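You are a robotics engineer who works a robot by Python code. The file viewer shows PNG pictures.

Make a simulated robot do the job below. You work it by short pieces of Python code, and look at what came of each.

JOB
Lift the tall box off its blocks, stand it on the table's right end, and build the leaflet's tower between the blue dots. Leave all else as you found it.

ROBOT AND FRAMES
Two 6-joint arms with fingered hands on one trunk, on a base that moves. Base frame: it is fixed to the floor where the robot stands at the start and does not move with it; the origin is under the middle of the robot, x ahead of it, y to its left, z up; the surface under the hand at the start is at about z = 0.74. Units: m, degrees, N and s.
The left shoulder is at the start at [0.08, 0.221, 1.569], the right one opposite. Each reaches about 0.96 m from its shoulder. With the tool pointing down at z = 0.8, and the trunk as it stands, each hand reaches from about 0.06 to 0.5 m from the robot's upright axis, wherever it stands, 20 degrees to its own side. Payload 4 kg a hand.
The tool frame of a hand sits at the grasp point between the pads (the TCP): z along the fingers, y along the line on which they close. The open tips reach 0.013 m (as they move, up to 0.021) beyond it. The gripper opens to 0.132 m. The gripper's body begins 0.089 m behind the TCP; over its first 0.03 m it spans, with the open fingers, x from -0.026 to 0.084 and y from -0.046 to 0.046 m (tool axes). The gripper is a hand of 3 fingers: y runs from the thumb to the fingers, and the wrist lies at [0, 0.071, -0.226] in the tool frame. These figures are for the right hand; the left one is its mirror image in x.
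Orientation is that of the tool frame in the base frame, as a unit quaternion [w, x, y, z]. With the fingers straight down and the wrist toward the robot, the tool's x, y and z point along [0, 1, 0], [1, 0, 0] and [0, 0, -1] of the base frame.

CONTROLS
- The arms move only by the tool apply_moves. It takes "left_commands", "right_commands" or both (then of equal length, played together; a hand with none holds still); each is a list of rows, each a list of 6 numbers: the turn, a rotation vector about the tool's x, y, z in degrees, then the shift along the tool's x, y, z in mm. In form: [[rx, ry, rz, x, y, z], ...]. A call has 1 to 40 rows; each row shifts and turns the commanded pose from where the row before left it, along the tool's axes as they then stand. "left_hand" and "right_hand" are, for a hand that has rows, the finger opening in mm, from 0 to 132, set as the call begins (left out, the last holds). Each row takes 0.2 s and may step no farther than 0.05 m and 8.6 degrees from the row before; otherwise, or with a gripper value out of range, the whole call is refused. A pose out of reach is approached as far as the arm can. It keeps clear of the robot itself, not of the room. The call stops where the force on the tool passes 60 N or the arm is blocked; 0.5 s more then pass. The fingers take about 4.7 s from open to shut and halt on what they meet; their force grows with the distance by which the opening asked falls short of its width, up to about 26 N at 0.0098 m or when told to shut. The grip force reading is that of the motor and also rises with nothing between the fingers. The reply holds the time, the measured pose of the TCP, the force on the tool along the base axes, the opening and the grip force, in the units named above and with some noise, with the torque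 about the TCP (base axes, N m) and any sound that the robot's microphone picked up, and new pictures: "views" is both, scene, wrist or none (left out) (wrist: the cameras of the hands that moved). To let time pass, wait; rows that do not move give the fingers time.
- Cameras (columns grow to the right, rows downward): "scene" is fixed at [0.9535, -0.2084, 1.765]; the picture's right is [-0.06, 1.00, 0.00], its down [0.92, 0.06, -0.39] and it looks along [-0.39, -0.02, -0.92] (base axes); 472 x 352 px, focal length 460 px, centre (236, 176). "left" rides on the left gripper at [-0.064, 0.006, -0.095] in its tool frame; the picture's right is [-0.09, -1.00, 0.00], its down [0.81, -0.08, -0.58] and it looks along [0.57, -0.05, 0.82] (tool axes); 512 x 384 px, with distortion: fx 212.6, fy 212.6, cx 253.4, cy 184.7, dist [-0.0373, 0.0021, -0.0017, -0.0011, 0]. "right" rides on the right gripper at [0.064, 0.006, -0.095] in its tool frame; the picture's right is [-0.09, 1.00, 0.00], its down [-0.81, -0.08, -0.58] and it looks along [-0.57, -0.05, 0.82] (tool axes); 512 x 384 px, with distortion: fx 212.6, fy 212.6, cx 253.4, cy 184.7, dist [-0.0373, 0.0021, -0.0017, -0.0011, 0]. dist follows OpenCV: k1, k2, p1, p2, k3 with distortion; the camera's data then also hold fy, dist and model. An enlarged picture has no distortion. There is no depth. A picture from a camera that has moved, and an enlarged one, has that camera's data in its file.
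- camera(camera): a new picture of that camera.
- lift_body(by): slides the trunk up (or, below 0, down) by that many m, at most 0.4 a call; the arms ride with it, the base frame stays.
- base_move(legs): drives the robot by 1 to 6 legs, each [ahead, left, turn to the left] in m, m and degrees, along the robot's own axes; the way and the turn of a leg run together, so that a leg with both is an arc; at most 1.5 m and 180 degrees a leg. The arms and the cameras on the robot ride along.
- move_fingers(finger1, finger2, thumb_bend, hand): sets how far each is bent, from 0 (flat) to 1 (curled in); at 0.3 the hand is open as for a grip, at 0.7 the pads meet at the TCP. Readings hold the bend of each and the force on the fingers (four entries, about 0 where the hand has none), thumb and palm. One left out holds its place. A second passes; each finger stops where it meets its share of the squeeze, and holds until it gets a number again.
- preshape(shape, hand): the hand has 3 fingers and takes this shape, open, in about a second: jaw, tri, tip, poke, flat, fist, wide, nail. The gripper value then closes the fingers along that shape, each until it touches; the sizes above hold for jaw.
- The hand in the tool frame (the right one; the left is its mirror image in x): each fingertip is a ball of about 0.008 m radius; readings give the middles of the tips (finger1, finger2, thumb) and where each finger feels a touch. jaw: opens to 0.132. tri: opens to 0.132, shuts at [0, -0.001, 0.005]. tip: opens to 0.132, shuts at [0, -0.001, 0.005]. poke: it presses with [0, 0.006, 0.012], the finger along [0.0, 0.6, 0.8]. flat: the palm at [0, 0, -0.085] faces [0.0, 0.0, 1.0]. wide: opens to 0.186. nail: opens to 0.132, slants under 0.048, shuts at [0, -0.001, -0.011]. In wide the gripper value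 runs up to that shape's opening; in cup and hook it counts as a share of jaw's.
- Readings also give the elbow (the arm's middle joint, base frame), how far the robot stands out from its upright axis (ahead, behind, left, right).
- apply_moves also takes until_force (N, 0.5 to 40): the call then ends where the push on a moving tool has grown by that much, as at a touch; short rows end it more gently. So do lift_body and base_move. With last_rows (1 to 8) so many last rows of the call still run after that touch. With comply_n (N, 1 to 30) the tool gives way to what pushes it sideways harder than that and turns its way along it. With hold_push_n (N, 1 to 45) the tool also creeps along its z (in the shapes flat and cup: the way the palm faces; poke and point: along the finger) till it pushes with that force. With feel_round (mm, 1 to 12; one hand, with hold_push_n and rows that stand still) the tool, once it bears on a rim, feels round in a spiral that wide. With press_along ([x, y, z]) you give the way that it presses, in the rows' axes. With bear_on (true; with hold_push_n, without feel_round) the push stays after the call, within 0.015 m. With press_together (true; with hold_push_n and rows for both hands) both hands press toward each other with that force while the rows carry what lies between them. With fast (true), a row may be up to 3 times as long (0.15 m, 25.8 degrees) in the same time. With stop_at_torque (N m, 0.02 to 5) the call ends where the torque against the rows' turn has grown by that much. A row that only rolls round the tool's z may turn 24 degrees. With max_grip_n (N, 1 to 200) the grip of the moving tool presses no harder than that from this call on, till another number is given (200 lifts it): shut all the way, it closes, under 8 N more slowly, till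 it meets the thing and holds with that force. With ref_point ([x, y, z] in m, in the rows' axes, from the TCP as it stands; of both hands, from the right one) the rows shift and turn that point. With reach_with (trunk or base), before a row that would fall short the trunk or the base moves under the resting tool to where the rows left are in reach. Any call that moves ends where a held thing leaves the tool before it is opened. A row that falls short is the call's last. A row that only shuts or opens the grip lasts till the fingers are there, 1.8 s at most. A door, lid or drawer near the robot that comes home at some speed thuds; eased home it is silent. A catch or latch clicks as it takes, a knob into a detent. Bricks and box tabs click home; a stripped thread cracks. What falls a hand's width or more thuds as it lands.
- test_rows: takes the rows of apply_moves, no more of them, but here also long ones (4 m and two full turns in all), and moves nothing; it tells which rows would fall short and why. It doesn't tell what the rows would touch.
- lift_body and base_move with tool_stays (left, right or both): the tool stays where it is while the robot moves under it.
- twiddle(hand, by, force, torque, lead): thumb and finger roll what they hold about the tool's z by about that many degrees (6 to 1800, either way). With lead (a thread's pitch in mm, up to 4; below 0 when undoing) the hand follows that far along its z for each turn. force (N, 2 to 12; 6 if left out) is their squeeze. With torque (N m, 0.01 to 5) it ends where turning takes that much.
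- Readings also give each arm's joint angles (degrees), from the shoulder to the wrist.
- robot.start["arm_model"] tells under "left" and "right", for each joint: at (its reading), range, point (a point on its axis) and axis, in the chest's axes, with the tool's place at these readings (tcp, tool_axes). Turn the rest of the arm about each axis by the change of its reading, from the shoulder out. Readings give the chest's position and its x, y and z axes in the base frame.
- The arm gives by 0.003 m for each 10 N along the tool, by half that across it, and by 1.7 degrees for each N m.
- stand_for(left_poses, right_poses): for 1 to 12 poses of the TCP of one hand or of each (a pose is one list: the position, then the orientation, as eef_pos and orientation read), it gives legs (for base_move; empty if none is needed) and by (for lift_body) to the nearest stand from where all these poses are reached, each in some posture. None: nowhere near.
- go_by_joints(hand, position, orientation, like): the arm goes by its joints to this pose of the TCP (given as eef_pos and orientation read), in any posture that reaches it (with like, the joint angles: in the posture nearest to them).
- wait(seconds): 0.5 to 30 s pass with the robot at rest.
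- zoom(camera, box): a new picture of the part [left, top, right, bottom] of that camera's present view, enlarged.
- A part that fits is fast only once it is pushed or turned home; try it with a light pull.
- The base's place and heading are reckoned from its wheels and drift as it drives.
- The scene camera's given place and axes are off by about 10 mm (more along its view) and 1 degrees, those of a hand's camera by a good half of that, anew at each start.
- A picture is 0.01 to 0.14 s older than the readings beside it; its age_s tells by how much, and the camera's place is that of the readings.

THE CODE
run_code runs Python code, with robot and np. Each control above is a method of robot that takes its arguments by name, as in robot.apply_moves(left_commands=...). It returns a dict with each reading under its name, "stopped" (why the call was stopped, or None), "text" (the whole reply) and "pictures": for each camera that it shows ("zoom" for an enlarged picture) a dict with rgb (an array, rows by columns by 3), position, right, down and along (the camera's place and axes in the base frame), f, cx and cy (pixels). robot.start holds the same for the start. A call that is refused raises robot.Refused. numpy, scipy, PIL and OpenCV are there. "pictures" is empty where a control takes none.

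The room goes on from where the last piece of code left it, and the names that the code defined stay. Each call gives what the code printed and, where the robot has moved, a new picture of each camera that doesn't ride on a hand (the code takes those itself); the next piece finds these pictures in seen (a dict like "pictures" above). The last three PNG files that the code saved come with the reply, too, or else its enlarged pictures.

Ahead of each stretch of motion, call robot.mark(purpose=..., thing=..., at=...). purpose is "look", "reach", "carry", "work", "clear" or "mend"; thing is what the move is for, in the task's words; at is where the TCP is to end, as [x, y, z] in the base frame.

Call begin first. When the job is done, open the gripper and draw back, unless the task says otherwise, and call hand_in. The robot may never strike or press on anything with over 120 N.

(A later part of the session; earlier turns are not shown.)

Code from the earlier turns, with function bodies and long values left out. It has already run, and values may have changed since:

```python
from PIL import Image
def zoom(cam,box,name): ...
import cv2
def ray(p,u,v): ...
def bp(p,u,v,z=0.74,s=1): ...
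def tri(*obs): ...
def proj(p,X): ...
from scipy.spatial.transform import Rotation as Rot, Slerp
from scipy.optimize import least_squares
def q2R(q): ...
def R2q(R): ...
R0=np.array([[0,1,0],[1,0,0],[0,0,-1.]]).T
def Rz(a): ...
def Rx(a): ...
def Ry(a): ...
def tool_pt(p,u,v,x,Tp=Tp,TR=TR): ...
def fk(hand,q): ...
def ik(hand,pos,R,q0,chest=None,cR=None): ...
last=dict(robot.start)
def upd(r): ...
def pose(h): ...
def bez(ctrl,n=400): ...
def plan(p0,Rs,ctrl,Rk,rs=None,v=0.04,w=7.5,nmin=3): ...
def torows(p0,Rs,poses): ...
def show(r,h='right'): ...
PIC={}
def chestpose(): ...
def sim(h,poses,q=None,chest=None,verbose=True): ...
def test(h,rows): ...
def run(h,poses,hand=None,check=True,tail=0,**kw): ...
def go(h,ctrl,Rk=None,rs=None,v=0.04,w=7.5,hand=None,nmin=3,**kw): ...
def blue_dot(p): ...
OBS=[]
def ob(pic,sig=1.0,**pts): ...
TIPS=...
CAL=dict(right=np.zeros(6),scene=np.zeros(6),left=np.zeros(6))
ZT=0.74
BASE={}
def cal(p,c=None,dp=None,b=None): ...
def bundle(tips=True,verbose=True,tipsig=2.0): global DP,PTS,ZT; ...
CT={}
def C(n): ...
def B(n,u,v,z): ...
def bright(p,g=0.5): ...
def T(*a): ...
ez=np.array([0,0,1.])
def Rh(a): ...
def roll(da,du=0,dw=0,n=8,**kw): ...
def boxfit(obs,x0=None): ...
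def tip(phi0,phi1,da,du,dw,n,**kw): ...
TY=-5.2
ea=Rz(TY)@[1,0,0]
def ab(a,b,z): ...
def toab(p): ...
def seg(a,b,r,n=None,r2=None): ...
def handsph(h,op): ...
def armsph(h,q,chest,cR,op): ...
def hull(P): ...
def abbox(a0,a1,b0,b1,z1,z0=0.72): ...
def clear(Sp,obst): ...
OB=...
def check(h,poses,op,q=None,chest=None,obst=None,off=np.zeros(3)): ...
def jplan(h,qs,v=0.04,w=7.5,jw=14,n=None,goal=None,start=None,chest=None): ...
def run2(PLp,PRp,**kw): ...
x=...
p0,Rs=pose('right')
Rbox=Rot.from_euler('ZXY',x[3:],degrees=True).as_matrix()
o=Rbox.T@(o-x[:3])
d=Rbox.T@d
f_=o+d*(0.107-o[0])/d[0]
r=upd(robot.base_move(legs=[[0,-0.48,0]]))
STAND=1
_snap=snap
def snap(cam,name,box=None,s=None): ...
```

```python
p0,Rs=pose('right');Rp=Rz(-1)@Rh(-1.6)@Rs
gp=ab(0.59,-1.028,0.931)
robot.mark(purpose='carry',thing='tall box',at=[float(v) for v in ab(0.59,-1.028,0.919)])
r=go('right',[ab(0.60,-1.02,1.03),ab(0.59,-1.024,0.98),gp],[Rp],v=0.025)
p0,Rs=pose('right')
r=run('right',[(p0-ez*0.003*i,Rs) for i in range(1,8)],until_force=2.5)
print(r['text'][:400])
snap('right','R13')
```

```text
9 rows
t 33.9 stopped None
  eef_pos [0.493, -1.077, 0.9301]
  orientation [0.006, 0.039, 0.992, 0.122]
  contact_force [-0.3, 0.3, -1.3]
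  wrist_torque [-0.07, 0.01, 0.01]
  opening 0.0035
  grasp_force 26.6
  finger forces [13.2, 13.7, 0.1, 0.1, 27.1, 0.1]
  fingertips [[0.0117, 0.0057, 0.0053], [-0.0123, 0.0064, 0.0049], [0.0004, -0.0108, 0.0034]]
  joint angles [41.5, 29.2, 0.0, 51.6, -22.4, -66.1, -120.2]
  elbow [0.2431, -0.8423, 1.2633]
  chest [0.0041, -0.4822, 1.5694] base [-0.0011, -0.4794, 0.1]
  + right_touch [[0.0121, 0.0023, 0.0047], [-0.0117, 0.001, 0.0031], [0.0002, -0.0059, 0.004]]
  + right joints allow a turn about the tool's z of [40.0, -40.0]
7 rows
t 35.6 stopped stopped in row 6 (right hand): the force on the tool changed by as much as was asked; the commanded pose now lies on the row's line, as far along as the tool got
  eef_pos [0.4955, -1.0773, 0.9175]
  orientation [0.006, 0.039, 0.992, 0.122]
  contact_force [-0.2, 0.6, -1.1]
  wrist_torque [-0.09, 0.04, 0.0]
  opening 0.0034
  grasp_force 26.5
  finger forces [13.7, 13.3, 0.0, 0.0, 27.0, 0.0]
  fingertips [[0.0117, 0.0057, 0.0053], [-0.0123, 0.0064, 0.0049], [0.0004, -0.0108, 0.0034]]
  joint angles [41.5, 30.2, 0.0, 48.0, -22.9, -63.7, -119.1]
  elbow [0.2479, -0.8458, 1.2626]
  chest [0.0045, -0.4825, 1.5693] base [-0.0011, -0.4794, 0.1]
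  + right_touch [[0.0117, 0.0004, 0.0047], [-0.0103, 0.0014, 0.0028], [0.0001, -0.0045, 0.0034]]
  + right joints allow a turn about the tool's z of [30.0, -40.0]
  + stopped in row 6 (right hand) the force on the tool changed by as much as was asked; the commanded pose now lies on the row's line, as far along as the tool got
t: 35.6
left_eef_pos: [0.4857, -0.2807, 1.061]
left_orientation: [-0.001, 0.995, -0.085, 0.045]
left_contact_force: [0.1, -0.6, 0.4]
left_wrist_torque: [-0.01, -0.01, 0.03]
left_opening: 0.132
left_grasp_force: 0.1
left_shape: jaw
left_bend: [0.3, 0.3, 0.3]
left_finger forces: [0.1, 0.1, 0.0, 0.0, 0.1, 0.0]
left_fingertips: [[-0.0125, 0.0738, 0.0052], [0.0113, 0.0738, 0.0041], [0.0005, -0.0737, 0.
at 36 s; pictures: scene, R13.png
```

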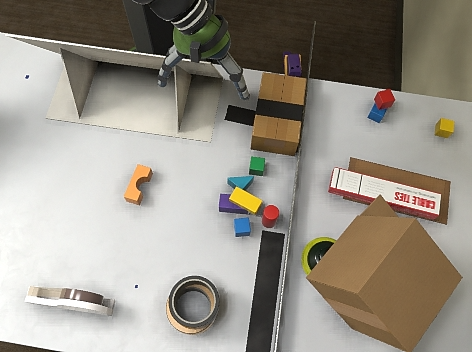

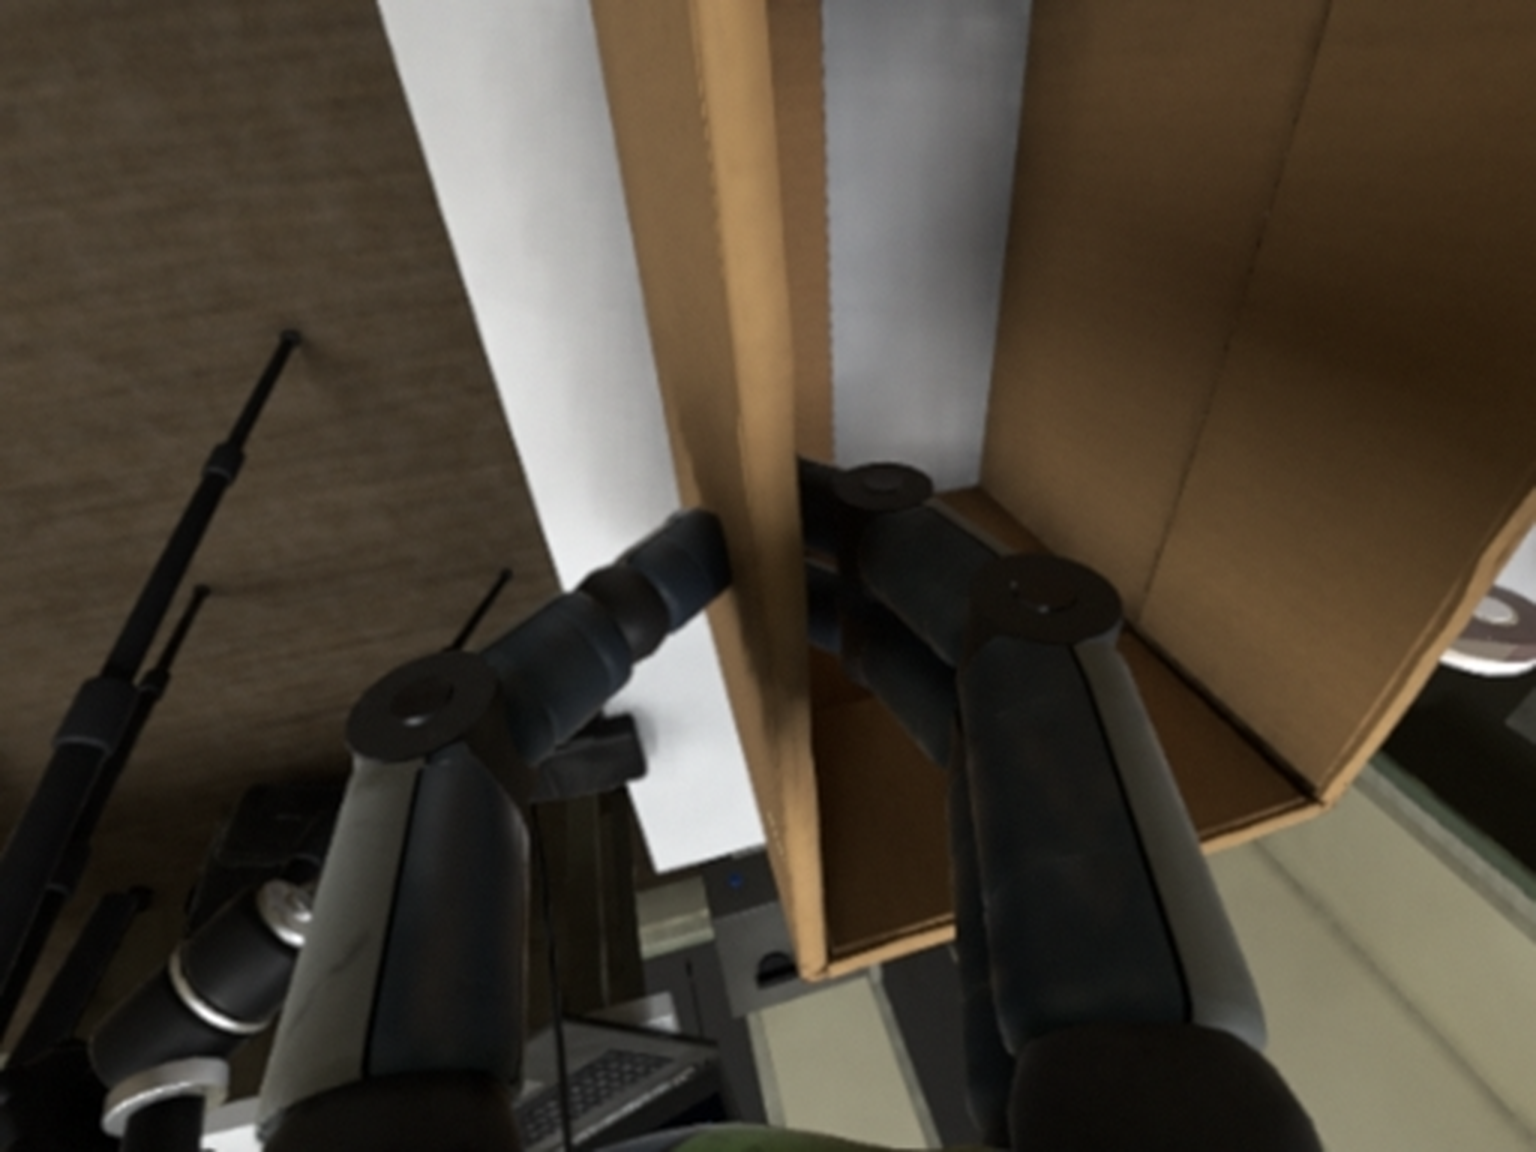

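```python
BOXH=toab(pose('right')[0])
OB['tallbox']=abbox(0.475,0.71,-1.034,-0.858,0.957)
OB['magic']=abbox(0.75,1.0,-1.4,-1.08,1.3,0.6)
brd=np.array([ab(0.266+0.144*t,b,0.745+0.255*t) for t in np.linspace(0.05,0.95,5) for b in np.linspace(-0.26,-0.65,7)])
def campose(h,p,R):
    d=dict(PIC['R0' if h=='right' else 'L0']);d.update(position=p+R@CT[h]['position'],right=R@CT[h]['right'],down=R@CT[h]['down'],along=R@CT[h]['along']);return cal(d)
def visible(h,p,R,X,op):
    c=campose(h,p,R);uv=proj(c,X);ok=(uv[:,0]>3)&(uv[:,0]<509)&(uv[:,1]>3)&(uv[:,1]<381)&((X-c['position'])@c['along']>0.02)
    A=handsph(h,op);Q=A[:,:3]@R.T+p-c['position'];keep=np.linalg.norm(Q,axis=1)>0.035;Q=Q[keep];rr=A[keep,3]
    D=X-c['position'];D/=np.linalg.norm(D,axis=1)[:,None];t=D@Q.T;dist=np.sqrt(np.maximum((Q**2).sum(1)[None]-t**2,0))
    return ok&~((dist<rr[None])&(t>0)).any(1),c['position']
c,cR=chestpose();res=[]
nb=-0.871*ea+0.492*ez
for a in(0.30,0.34,0.38):
 for b in(-0.55,-0.62,-0.7):
  for z in(1.03,1.07):
   for yaw in(95,115,135):
    for pitch in(0,15):
        p=ab(a,b,z);R=Rz(yaw-90)@Ry(-pitch)@Rz(90)@R0
        v,cp=visible('right',p,R,brd,0.1)
        if v.mean()<0.6:continue
        q,e,pts=ik('right',p,R,[-20,-20,0,120,-40,-100,-80],c,cR)
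        if e>1e-4:continue
        cl=min(clear(armsph('right',q,c,cR,0.1),OB).values());d=cp-brd.mean(0)
        res.append((round(v.mean(),2),a,b,z,yaw,pitch,round(cl,3),round(np.degrees(np.arccos(d@nb/np.linalg.norm(d)))),q.round(0)))
for x in sorted(res,key=lambda x:-x[0])[:25]:print(x)
```

```text
(np.float64(0.91), 0.3, -0.55, 1.07, 135, 0, 0.072, 49, array([ -56.,  -24.,    0.,  135.,  -43., -112.,  -95.]))
(np.float64(0.89), 0.3, -0.62, 1.03, 95, 15, 0.079, 44, array([ -51.,  -36.,    0.,  133.,  -40., -115.,  -50.]))
(np.float64(0.86), 0.3, -0.55, 1.03, 135, 0, 0.051, 49, array([ -56.,  -26.,    0.,  129.,  -41., -107.,  -90.]))
(np.float64(0.86), 0.3, -0.55, 1.07, 135, 15, 0.071, 48, array([-60., -35.,   0., 139., -43., -99., -78.]))
(np.float64(0.86), 0.38, -0.62, 1.03, 115, 0, 0.014, 63, array([ -28.,  -21.,    0.,  126.,  -41., -103.,  -97.]))
(np.float64(0.86), 0.38, -0.62, 1.07, 115, 0, 0.054, 62, array([ -28.,  -20.,    0.,  131.,  -43., -109., -102.]))
(np.float64(0.86), 0.38, -0.7, 1.03, 115, 15, 0.038, 66, array([  -3.,  -36.,    0.,  133.,  -34.,  -71., -102.]))
(np.float64(0.83), 0.3, -0.55, 1.03, 135, 15, 0.05, 47, array([-60., -36.,   0., 133., -42., -94., -74.]))
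(np.float64(0.83), 0.38, -0.55, 1.03, 115, 0, 0.014, 59, array([ -40.,  -14.,    0.,  120.,  -42., -112.,  -89.]))
(np.float64(0.83), 0.38, -0.7, 1.07, 115, 0, 0.058, 66, array([  -9.,  -25.,    0.,  135.,  -39.,  -96., -115.]))
(np.float64(0.83), 0.38, -0.7, 1.07, 115, 15, 0.059, 64, array([  -3.,  -36.,    0.,  140.,  -33.,  -77., -106.]))
(np.float64(0.8), 0.3, -0.62, 1.07, 115, 15, 0.084, 48, array([ -50.,  -41.,    0.,  142.,  -43., -103.,  -69.]))
(np.float64(0.8), 0.3, -0.62, 1.07, 135, 15, 0.071, 53, array([-42., -47.,   0., 144., -40., -82., -87.]))
(np.float64(0.8), 0.3, -0.7, 1.07, 95, 0, 0.101, 53, array([ -18.,  -35.,    0.,  140.,  -42., -110.,  -91.]))
(np.float64(0.8), 0.3, -0.7, 1.07, 95, 15, 0.1, 51, array([-25., -46.,   0., 143., -43., -97., -70.]))
(np.float64(0.8), 0.34, -0.7, 1.03, 115, 15, 0.071, 60, array([ -6., -43.,   0., 136., -36., -69., -97.]))
(np.float64(0.8), 0.34, -0.7, 1.07, 115, 15, 0.071, 59, array([  -7.,  -43.,    0.,  143.,  -35.,  -74., -101.]))
(np.float64(0.77), 0.3, -0.55, 1.03, 115, 15, 0.063, 42, array([ -62.,  -30.,    0.,  130.,  -42., -111.,  -59.]))
(np.float64(0.77), 0.3, -0.62, 1.03, 135, 15, 0.05, 53, array([-42., -46.,   0., 137., -41., -77., -82.]))
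(np.float64(0.77), 0.3, -0.62, 1.07, 135, 0, 0.072, 54, array([ -43.,  -35.,    0.,  141.,  -41., -101., -101.]))
(np.float64(0.77), 0.3, -0.7, 1.07, 115, 15, 0.084, 54, array([-13., -51.,   0., 145., -38., -74., -92.]))
(np.float64(0.77), 0.34, -0.55, 1.03, 135, 15, 0.016, 54, array([-48., -32.,   0., 131., -41., -88., -84.]))
(np.float64(0.77), 0.34, -0.62, 1.07, 95, 15, 0.066, 50, array([ -40.,  -30.,    0.,  137.,  -45., -115.,  -65.]))
(np.float64(0.77), 0.38, -0.62, 1.03, 115, 15, 0.014, 61, array([-29., -31.,   0., 131., -41., -89., -83.]))
(np.float64(0.77), 0.38, -0.62, 1.07, 115, 15, 0.054, 60, array([-29., -30.,   0., 137., -41., -94., -88.]))
at 36 s; pictures: none, as the robot has not moved
```

```python
p0,Rs=pose('right');gp=ab(0.33,-0.69,1.055);Rg=Rz(20)@Ry(-5)@Rz(90)@R0
ctrl=[p0+ez*0.06,p0+ez*0.15,ab(0.45,-0.88,1.07),gp]
PR=plan(p0,Rs,ctrl,[Rs,Rg],[0,0.12,1],v=0.035);check('right',PR,0.05);print(test('right',torows(p0,Rs,PR))['text'])
robot.mark(purpose='clear',thing='tall box',at=[float(v) for v in gp])
r=upd(robot.apply_moves(right_commands=[[0]*6],right_hand=46));show(r)
r=go('right',ctrl,[Rs,Rg],[0,0.12,1],v=0.035,hand=110)
snap('right','R14')
```

```text
right 18 rows; ik err 0.0 qmin [ -17.  -36.    0.   49.  -40.  -94. -134.] qmax [ 41.  30.   0. 138. -21. -65. -97.] 
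 clear {'stand': (0.0499, 15), 'tallbox': (-0.0334, 1)}
every row is in reach
right fingertips at the last pose, as now bent (base frame): [[0.253, -0.714, 1.051], [0.276, -0.706, 1.053], [0.27, -0.726, 1.054]]
t 37.0 stopped None
  eef_pos [0.4952, -1.077, 0.9173]
  orientation [0.006, 0.039, 0.992, 0.123]
  contact_force [-0.9, 0.4, 0.0]
  wrist_torque [-0.02, -0.01, -0.01]
  opening 0.0461
  grasp_force 0.0
  finger forces [0.1, 0.1, 0.1, 0.1, 0.1, 0.0]
  fingertips [[0.012, 0.0316, 0.0049], [-0.0118, 0.031, 0.0051], [0.0004, -0.0318, 0.0043]]
  joint angles [41.6, 30.3, 0.0, 47.8, -22.8, -63.6, -119.2]
  elbow [0.2512, -0.8483, 1.2652]
  chest [0.004, -0.482, 1.5694] base [-0.0011, -0.4794, 0.1]
  + left_mean force [-0.08, 0.13, 0.02]
  + right_mean force [-0.1, 0.15, -0.3]
  + right joints allow a turn about the tool's z of [30.0, -40.0]
18 rows
t 41.7 stopped None
  eef_pos [0.2673, -0.7163, 1.0569]
  orientation [0.044, -0.171, 0.984, 0.006]
  contact_force [-0.5, 1.0, 0.8]
  wrist_torque [0.0, -0.01, 0.01]
  opening 0.1107
  grasp_force 0.0
  finger forces [0.0, 0.0, 0.1, 0.0, 0.1, 0.0]
  fingertips [[0.0122, 0.0621, 0.0057], [-0.0119, 0.0632, 0.0045], [-0.0002, -0.0639, 0.0042]]
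  joint angles [-17.6, -36.5, 0.0, 139.0, -40.1, -94.4, -96.2]
  elbow [-0.1032, -0.7568, 1.2442]
  chest [0.0008, -0.482, 1.5684] base [-0.0011, -0.4794, 0.1]
  + right joints allow a turn about the tool's z of [30.0, -60.0]
at 42 s; pictures: scene, R14.png
```

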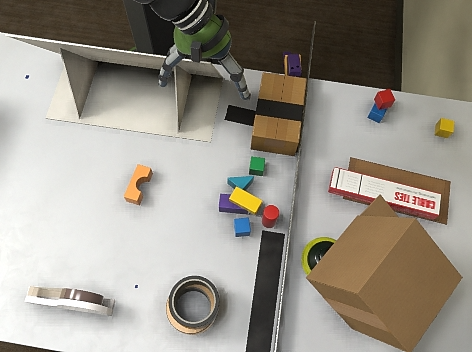

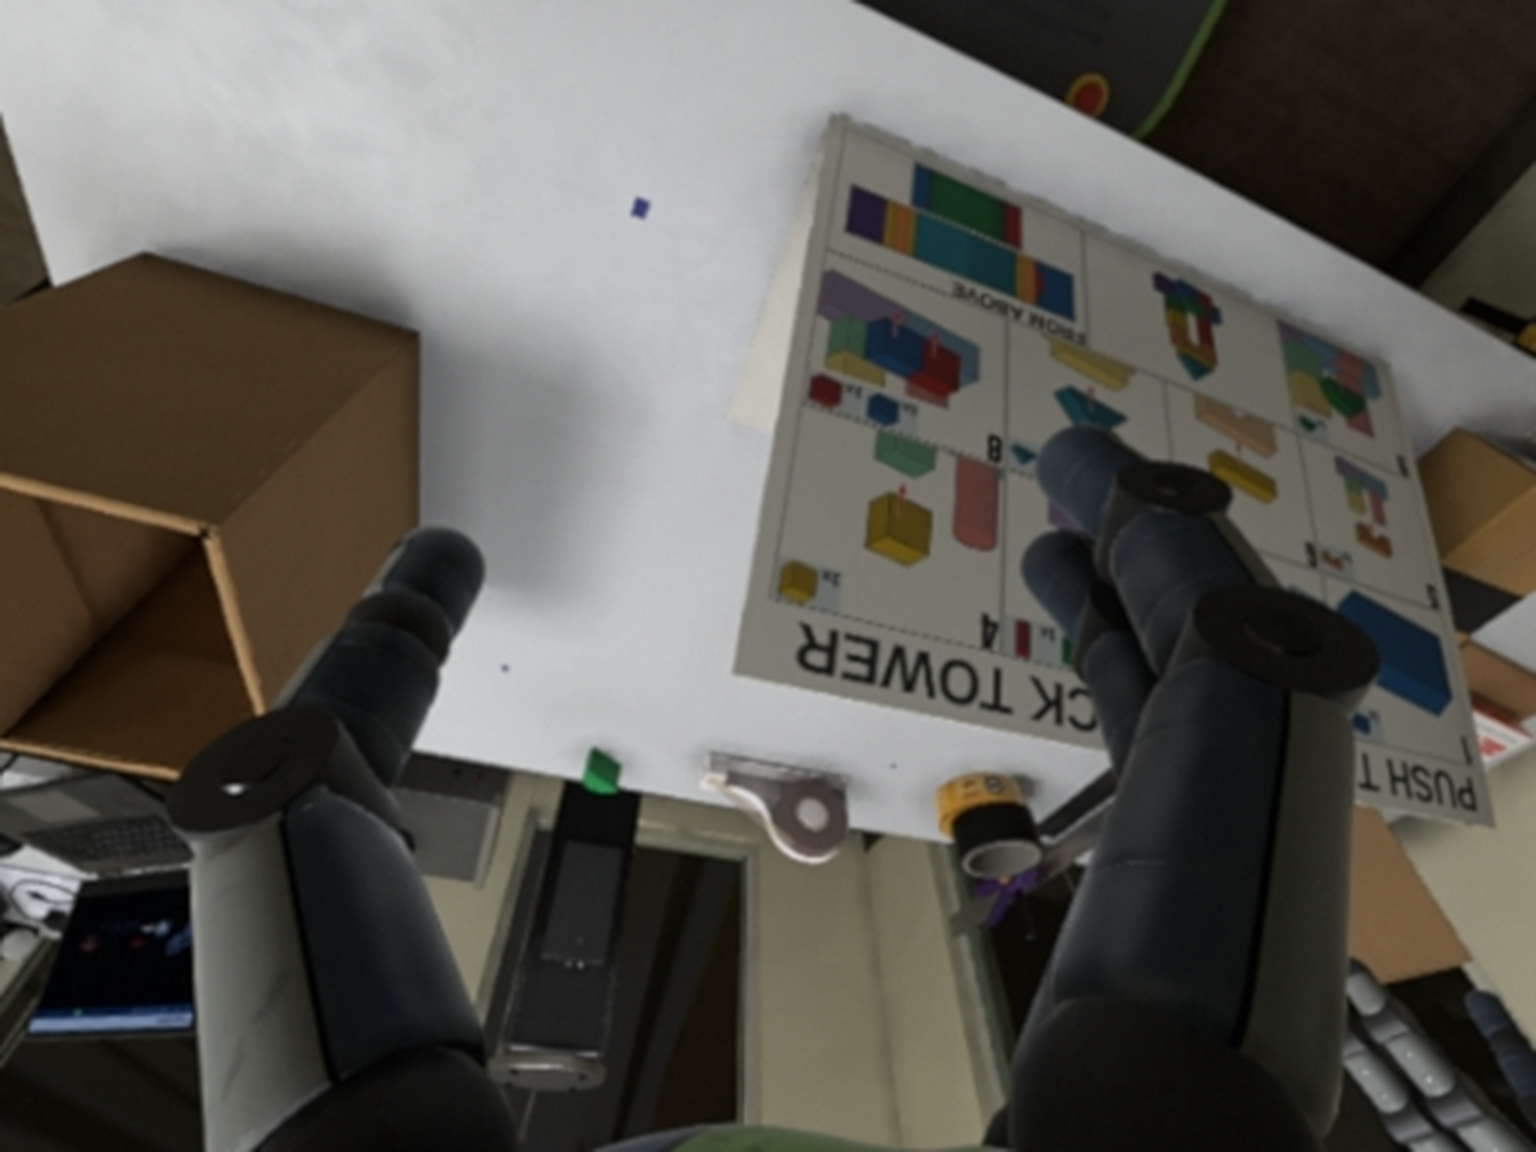

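```python
def leafplane(n,corners):
    # corners in order: top-left, top-right, bottom-right, bottom-left as read
    W,H=0.42,0.297
    def f(x):
        R=Rot.from_euler('ZY',x[3:5],degrees=True).as_matrix();Hh=x[5]
        X=np.array([[0,0,Hh],[0,-W,Hh],[0,-W,0],[0,0,0]])@R.T+x[:3]
        return (proj(C(n),X)-np.array(corners)/PIC[n]['s']).ravel()
    s=least_squares(f,np.r_[ab(0.266,-0.245,0.745),-5,29,H]);print(s.x,np.abs(s.fun).max());return s.x
LP=leafplane('R14',[(1496,828),(733,672),(836,113),(1390,362)])
def leafgrid(ppm=4000):
    W=0.42;H=LP[5];R=Rot.from_euler('ZY',LP[3:5],degrees=True).as_matrix()
    u,v=np.meshgrid(np.arange(0,W,1/ppm),np.arange(0,H,1/ppm));return np.stack([0*u,-u,H-v],-1)@R.T+LP[:3]
def mosaic(names,G,out=None):
    acc=np.zeros(G.shape);ws=np.zeros(G.shape[:2])
    for n in names:
        uv=proj(C(n),G.reshape(-1,3)).reshape(*G.shape[:2],2).astype(np.float32)-0.5;im=PIC[n]['rgb'];h,w=im.shape[:2]
        wt=np.clip(np.minimum(np.minimum(uv[...,0],w-1-uv[...,0]),np.minimum(uv[...,1],h-1-uv[...,1])),0,None)**2
        acc+=cv2.remap(im,uv[...,0],uv[...,1],cv2.INTER_CUBIC)*wt[...,None];ws+=wt
    return (acc/np.maximum(ws,1e-9)[...,None])
names=[]
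for i,x0 in enumerate((240,325,410)):
    for j,y0 in enumerate((30,90,150,205)):
        n=f'R14_{i}{j}';snap('right',n,[x0,y0,x0+100,y0+75]);names.append(n)
G=leafgrid();M=mosaic(names,G);M=np.clip(M*1.3,0,255).astype(np.uint8)
Image.fromarray(M[760:,:900]).resize((1800,(M.shape[0]-760)*2),Image.LANCZOS).save('leaf_a.png')
Image.fromarray(M[420:,820:]).resize((1290,int((M.shape[0]-420)*1.5)),Image.LANCZOS).save('leaf_b.png')
Image.fromarray(M).save('leaf.png')
```

```text
[ 0.2454 -0.2665  0.7466 -4.4544 30.1562  0.2994] 1.1013191100560107
at 42 s; pictures: leaf_a.png, leaf_b.png, leaf.png
```

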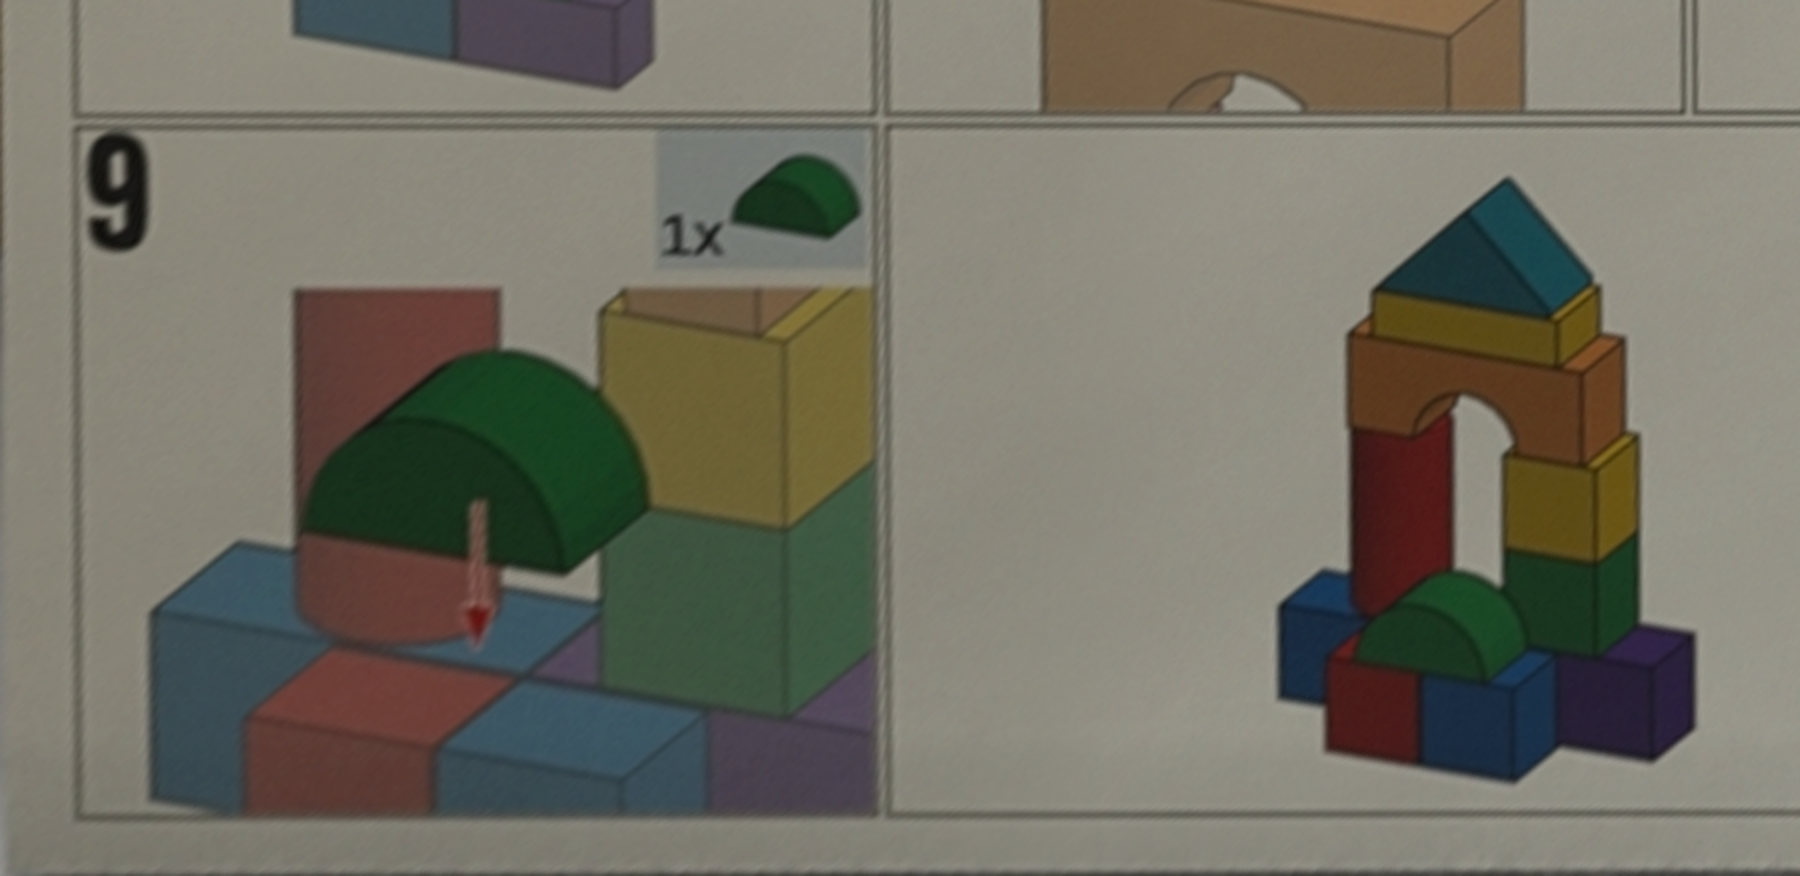

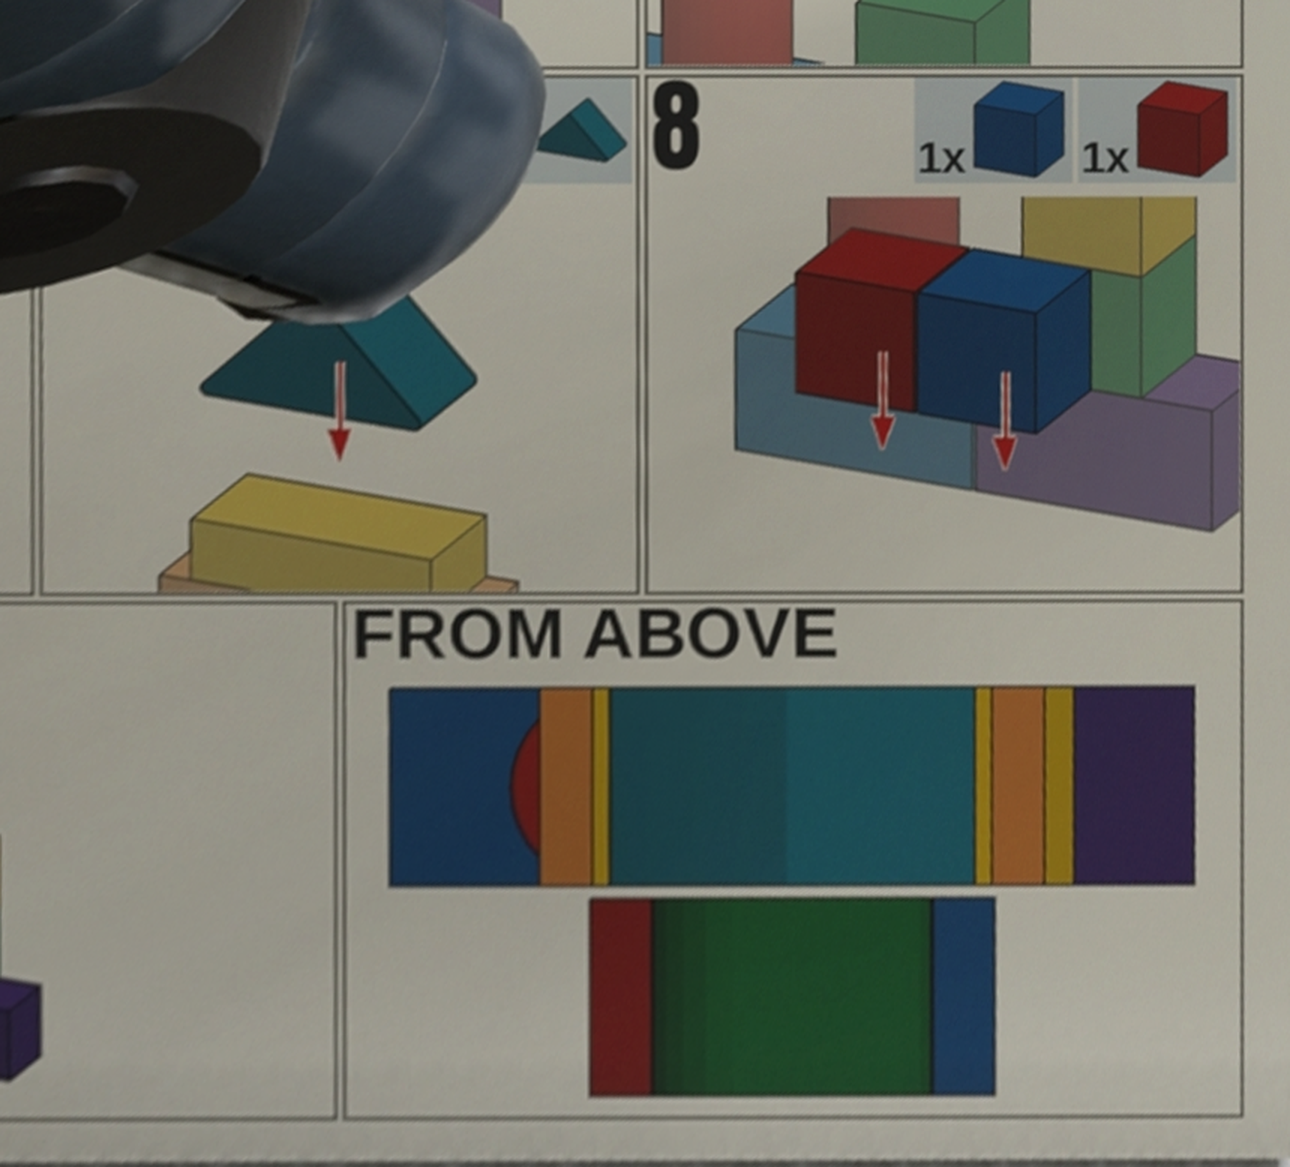

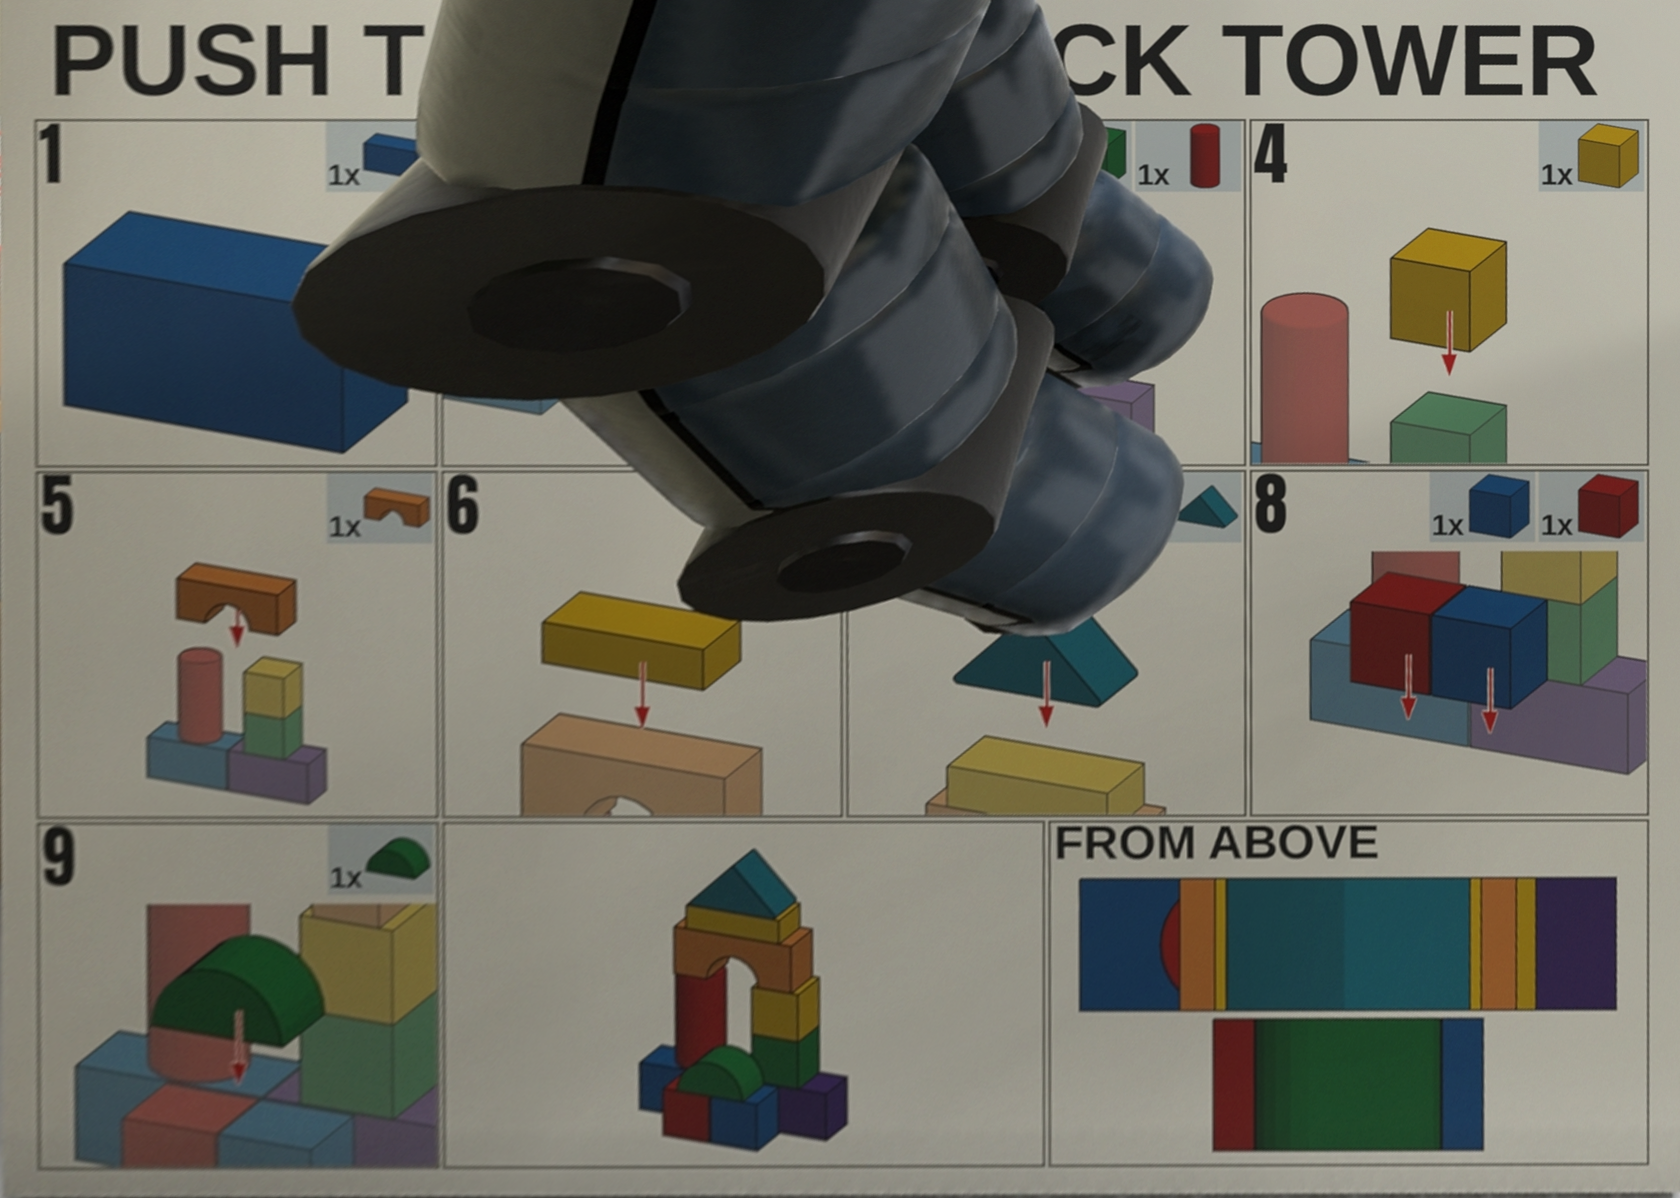

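```python
for n,box,k in [('R14_dotB',[171,37,256,101],'T_dotB'),('R14_dotC',[140,190,225,254],'T_dotC'),('R14_dotA',[255,223,340,287],'T_dotA')]:
    snap('right',n,box);c_,a_=blue_dot(PIC[n]);print(c_,a_,bp(C(n),*c_,ZT),PTS[k])
    if np.linalg.norm(bp(C(n),*c_,ZT)-PTS[k])<0.025:OBS.append((n,k,c_[0]+.5,c_[1]+.5,1.0))
bright(snap('right','R14_green',[170,235,230,280]),0.7)
snap('scene','S14_left',[355,76,465,158])
bright(snap('right','R14_under',[280,0,512,174]),0.5)
```

```text
[257.1014 196.6982] 1193 [ 0.2858 -0.7774  0.7427] [ 0.2886 -0.7801  0.7427]
[173.6345 195.1655] 145 [ 0.726  -0.8514  0.7427] [ 0.7305 -0.8554  0.7427]
[254.1897 190.069 ] 58 [ 0.7968 -0.4113  0.7427] [ 0.8003 -0.4133  0.7428]
at 42 s; pictures: R14_green.png, S14_left.png, R14_under.png
```

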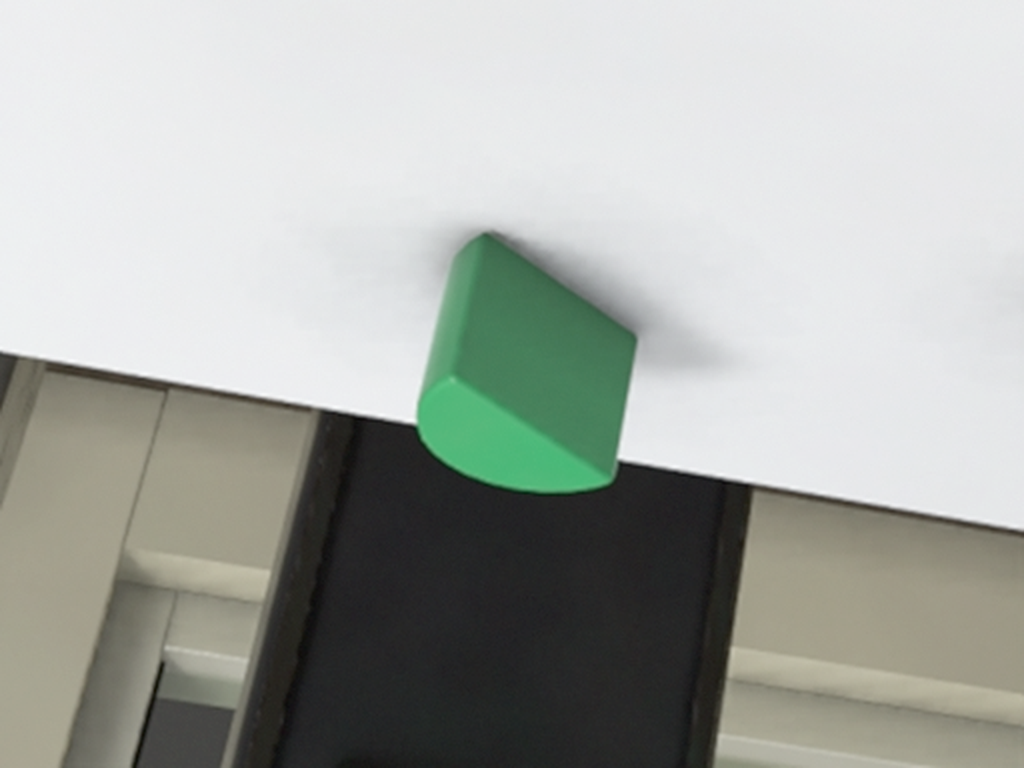

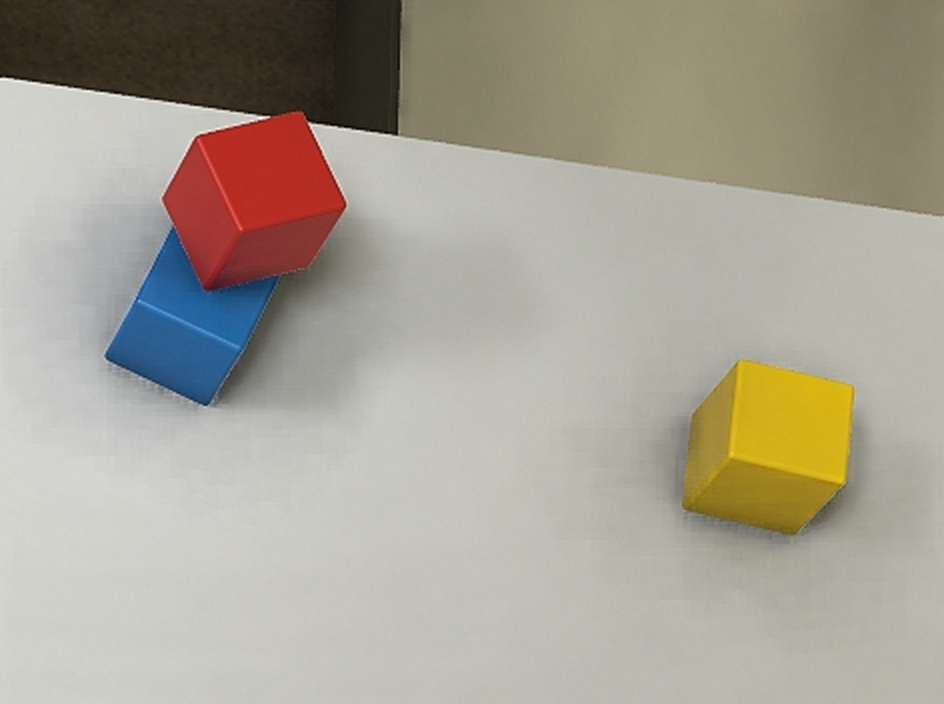

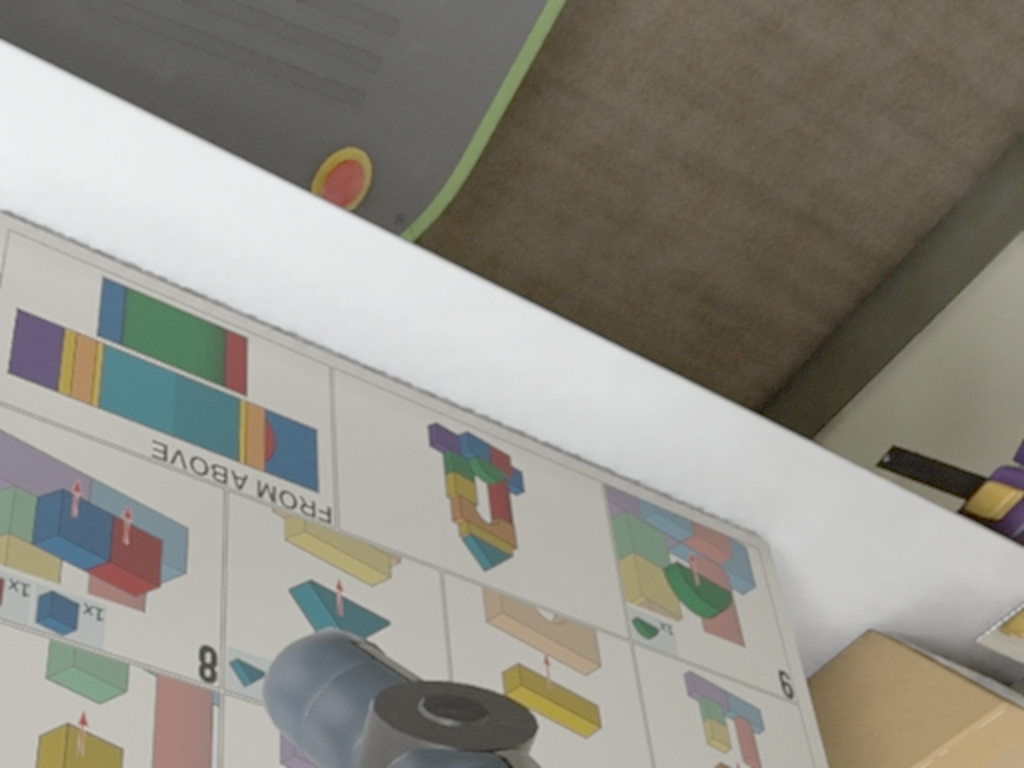

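```python
ob('L12_arch',1.5,a1=(353,187),a2=(562,216),a3=(594,672),a4=(413,648),a5=(571,356),a6=(587,560),T_a2=(611,155),T_a3=(639,587))
ob('L12_blk',1.2,G1=(504,82),G2=(635,82),G3=(606,230),G4=(481,230),Y1=(379,454),Y2=(579,537),Y3=(518,631),Y4=(324,557),U1=(358,645),U2=(463,625),U3=(472,709),U4=(373,729),Cy=(647,653),P1=(248,486),P4=(247,586))
ob('S11_blk',1.2,Y1=(328,292),Y2=(511,393),Y3=(462,477),Y4=(275,375),U1=(310,519),U2=(415,509),U3=(428,610),U4=(320,619),Cy=(574,473),P1=(213,341),P4=(202,433))
ob('L12',0.7,s1=(736,78),k1=(1381,64),k4=(1302,176),k7=(1249,279),k8=(1449,344));ob('R14',0.8,s2=(727,419))
TIPS+=[('L12',0,306/3,428/3),('L12',1,346/3,536/3),('L12',2,1112/3,549/3)]
bundle(True,False);print('left',CAL['left'])
def BM():
    b=BASE.get(STAND,np.zeros(3));return Rot.from_rotvec([0,0,b[2]]).as_matrix(),np.array([b[0],b[1],0])
def pose(h):
    M,t=BM();return M@np.array(last[h+'_eef_pos'],float)+t,M@q2R(last[h+'_orientation'])
def chestpose():
    M,t=BM();return M@np.array(last['chest position'])+t,M@np.array(last['chest axes']).T
def C(n):
    p=PIC[n];return cal(p,b=BASE.get(p.get('stand',0)))
for k in ['G1','G2','G3','G4','Y1','Y2','Y3','U1','U2','Cy','P1','a1','a2','a3']:print(k,toab(PTS[k]))
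# ---- block models: prisms, origin at the middle of the face they stand on in the tower
U=0.034
def prism(poly,d,axis):
    poly=np.array(poly,float);n=len(poly)
    if axis=='y':V=np.array([[x,y,z] for y in(d/2,-d/2) for x,z in poly]);caps=[np.array([0,1.,0]),np.array([0,-1.,0])];N=lambda e:np.array([e[1],0,-e[0]])
    else:V=np.array([[x,y,z] for z in(0,d) for x,y in poly]);caps=[np.array([0,0,-1.]),np.array([0,0,1.])];N=lambda e:np.array([e[1],-e[0],0])
    ns=[N(poly[(i+1)%n]-poly[i]) for i in range(n)];ns=[x/np.linalg.norm(x) for x in ns];E=[]
    for i in range(n):
        j=(i+1)%n;E+=[(V[i],V[j],ns[i],caps[0]),(V[n+i],V[n+j],ns[i],caps[1]),(V[j],V[n+j],ns[i],ns[j])]
    F=[V[:n],V[n:]]+[V[[i,(i+1)%n,n+(i+1)%n,n+i]] for i in range(n)]
    return dict(V=V,E=E,F=F)
def rect(l,h):return prism([(-l/2,0),(l/2,0),(l/2,h),(-l/2,h)],U,'y')
def mkshapes(AL=0.0867,TL=0.068,TH=0.034,HR=0.024):
    th=np.linspace(0,np.pi,13)
    return dict(cube=rect(U,U),bar=rect(2*U,U),plank=rect(2*U,U/2),cyl=prism([(U/2*np.cos(t),U/2*np.sin(t)) for t in np.arange(32)*np.pi/16],2*U,'z'),
     arch=prism([(-AL/2,0)]+[(-0.0195*np.cos(t),0.0195*np.sin(t)) for t in th]+[(AL/2,0),(AL/2,U),(-AL/2,U)],U,'y'),
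     roof=prism([(-TL/2,0),(TL/2,0),(0,TH)],U,'y'),half=prism([(HR*np.cos(t),HR*np.sin(t)) for t in th],U,'y'))
SH=mkshapes()
HUE=dict(red=0,orange=28,yellow=49,green=137,teal=192,blue=211,purple=265)
BK={}
def setb(n,shape,col,p,R):BK[n]=dict(shape=shape,col=col,p=np.array(p,float),R=np.array(R,float))
def yawof(d):return np.degrees(np.arctan2(d[1],d[0]))
def fromtop(n,shape,col,pic,uv,zb,hh):
    Q=np.array([B(pic,u,v,zb+hh) for u,v in uv]);setb(n,shape,col,[*Q.mean(0)[:2],zb],Rz(yawof(Q[1]-Q[0]+Q[2]-Q[3])));print(n,[round(np.linalg.norm(Q[i]-Q[i-1]),4) for i in range(4)])
fromtop('green','cube','green','S11_blk',[(431,80),(530,92),(519,179),(419,168)],ZT,U)
fromtop('bluecube','cube','blue','S11_blk',[(310,519),(415,509),(428,610),(320,619)],ZT,U)
fromtop('plank','plank','yellow','S11_blk',[(328,292),(511,393),(462,477),(275,375)],ZT+U,U/2)
fromtop('redcube','cube','red','S14_left',[(196,137),(303,110),(347,205),(241,231)],ZT+U,U)
fromtop('yellow','cube','yellow','S14_left',[(740,359),(855,384),(847,483),(731,457)],ZT,U)
a_,b_=B('S11_blk',213,341,ZT+U),B('S11_blk',202,433,ZT+U);d=Rz(90)@(b_-a_);d/=np.linalg.norm(d);setb('purple','bar','purple',(a_+b_)/2+d*U-ez*U,Rz(yawof(d)))
a_,b_=B('S14_left',138,300,ZT+U),B('S14_left',241,348,ZT+U);d=Rz(90)@(b_-a_);d/=np.linalg.norm(d);setb('bluebar','bar','blue',(a_+b_)/2+d*U-ez*U,Rz(yawof(d)))
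setb('cyl','cyl','red',B('S11_blk',574,473,ZT+2*U)-ez*2*U,np.eye(3))
def lying(n,shape,col,mid,zdir):
    z=zdir/np.linalg.norm(zdir);setb(n,shape,col,[mid[0],mid[1],ZT+U/2],np.stack([np.cross(ez,z),ez,z],1))
lying('arch','arch','orange',(PTS['a2']+PTS['a3'])/2,Rz(-90)@((PTS['a3']-PTS['a2'])*[1,1,0]))
a_,b_,c_=[B('L12_blk',u,v,ZT+U) for u,v in[(291,346),(518,293),(413,432)]];print('roof',np.linalg.norm(a_-b_),np.linalg.norm(c_-(a_+b_)/2));lying('roof','roof','teal',(a_+b_)/2,Rz(-90)@(b_-a_))
a_,b_=B('R14_green',486,231,ZT),B('R14_green',638,336,ZT);print('half',np.linalg.norm(a_-b_),T(('R14_green',486,231),('R3',160,797)),T(('R14_green',638,336),('R3',221,817)));lying('half','half','green',(a_+b_)/2,Rz(-90)@(b_-a_))
def lst(names=None):
    for n in names or BK:
        b=BK[n];print(n,'ab',toab(b['p']),'xyaw(table)',round(yawof(b['R'][:,0])-TY,1),'z axis',toab(b['R'][:,2]))
lst()
```

```text
cost 29.109033741827975 right [ 0.0016 -0.0037 -0.0083  0.0003  0.0041 -0.0038] [0.0004 0.0005 0.0008 0.0015 0.0014 0.0015] 
scene [ 0.0027  0.002   0.0064  0.0027  0.0145 -0.0171] ZT 0.7414693217396212 0.0009618698880926589 {1: array([ 0.0012, -0.0033, -0.0005])}
left [ 0.0048  0.0006 -0.0023 -0.008   0.0074 -0.0027]
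G1 [ 0.4978 -0.1403  0.7734]
G2 [ 0.4971 -0.1074  0.7737]
G3 [ 0.5302 -0.1064  0.775 ]
G4 [ 0.5312 -0.1394  0.7738]
Y1 [ 0.5862 -0.1612  0.7899]
Y2 [ 0.6103 -0.0984  0.7899]
Y3 [ 0.6412 -0.1099  0.791 ]
U1 [ 0.6572 -0.1552  0.7733]
U2 [ 0.6486 -0.1226  0.7745]
Cy [ 0.6391 -0.0755  0.807 ]
P1 [ 0.6033 -0.1959  0.774 ]
a1 [ 0.5643 -0.3984  0.7745]
a2 [ 0.5687 -0.3657  0.7744]
a3 [ 0.653  -0.3774  0.7748]
green [np.float64(0.0326), np.float64(0.0334), np.float64(0.0322), np.float64(0.0333)]
bluecube [np.float64(0.0328), np.float64(0.0335), np.float64(0.0333), np.float64(0.034)]
plank [np.float64(0.033), np.float64(0.0672), np.float64(0.0323), np.float64(0.0677)]
redcube [np.float64(0.0323), np.float64(0.0333), np.float64(0.0327), np.float64(0.0325)]
yellow [np.float64(0.0332), np.float64(0.0329), np.float64(0.0333), np.float64(0.0329)]
roof 0.06225602340244637 0.032155721387933406
half 0.04625644695258969 (array([ 0.8482, -0.7575,  0.7396]), [0.0018, 0.0018]) (array([ 0.8761, -0.723 ,  0.7414]), [0.0015, 0.0015])
green ab [ 0.5147 -0.1232  0.7415] xyaw(table) 92.7 z axis [0. 0. 1.]
bluecube ab [ 0.6693 -0.1343  0.7415] xyaw(table) 105.1 z axis [0. 0. 1.]
plank ab [ 0.6145 -0.1355  0.7755] xyaw(table) 69.4 z axis [0. 0. 1.]
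redcube ab [0.297  0.1608 0.7755] xyaw(table) 115.7 z axis [0. 0. 1.]
yellow ab [0.331  0.3222 0.7415] xyaw(table) 85.5 z axis [0. 0. 1.]
purple ab [ 0.6173 -0.1608  0.7415] xyaw(table) 93.8 z axis [0. 0. 1.]
bluebar ab [0.2975 0.1606 0.7415] xyaw(table) 160.3 z axis [0. 0. 1.]
cyl ab [ 0.6401 -0.0758  0.7415] xyaw(table) 5.2 z axis [0. 0. 1.]
arch ab [ 0.6109 -0.3715  0.7585] xyaw(table) -7.9 z axis [-0.1373 -0.9905  0.    ]
roof ab [ 0.5539 -0.1572  0.7585] xyaw(table) 104.1 z axis [0.9701 0.2428 0.    ]
half ab [ 0.9209 -0.6593  0.7585] xyaw(table) 52.9 z axis [ 0.7979 -0.6028  0.    ]
at 42 s; pictures: none, as the robot has not moved
```

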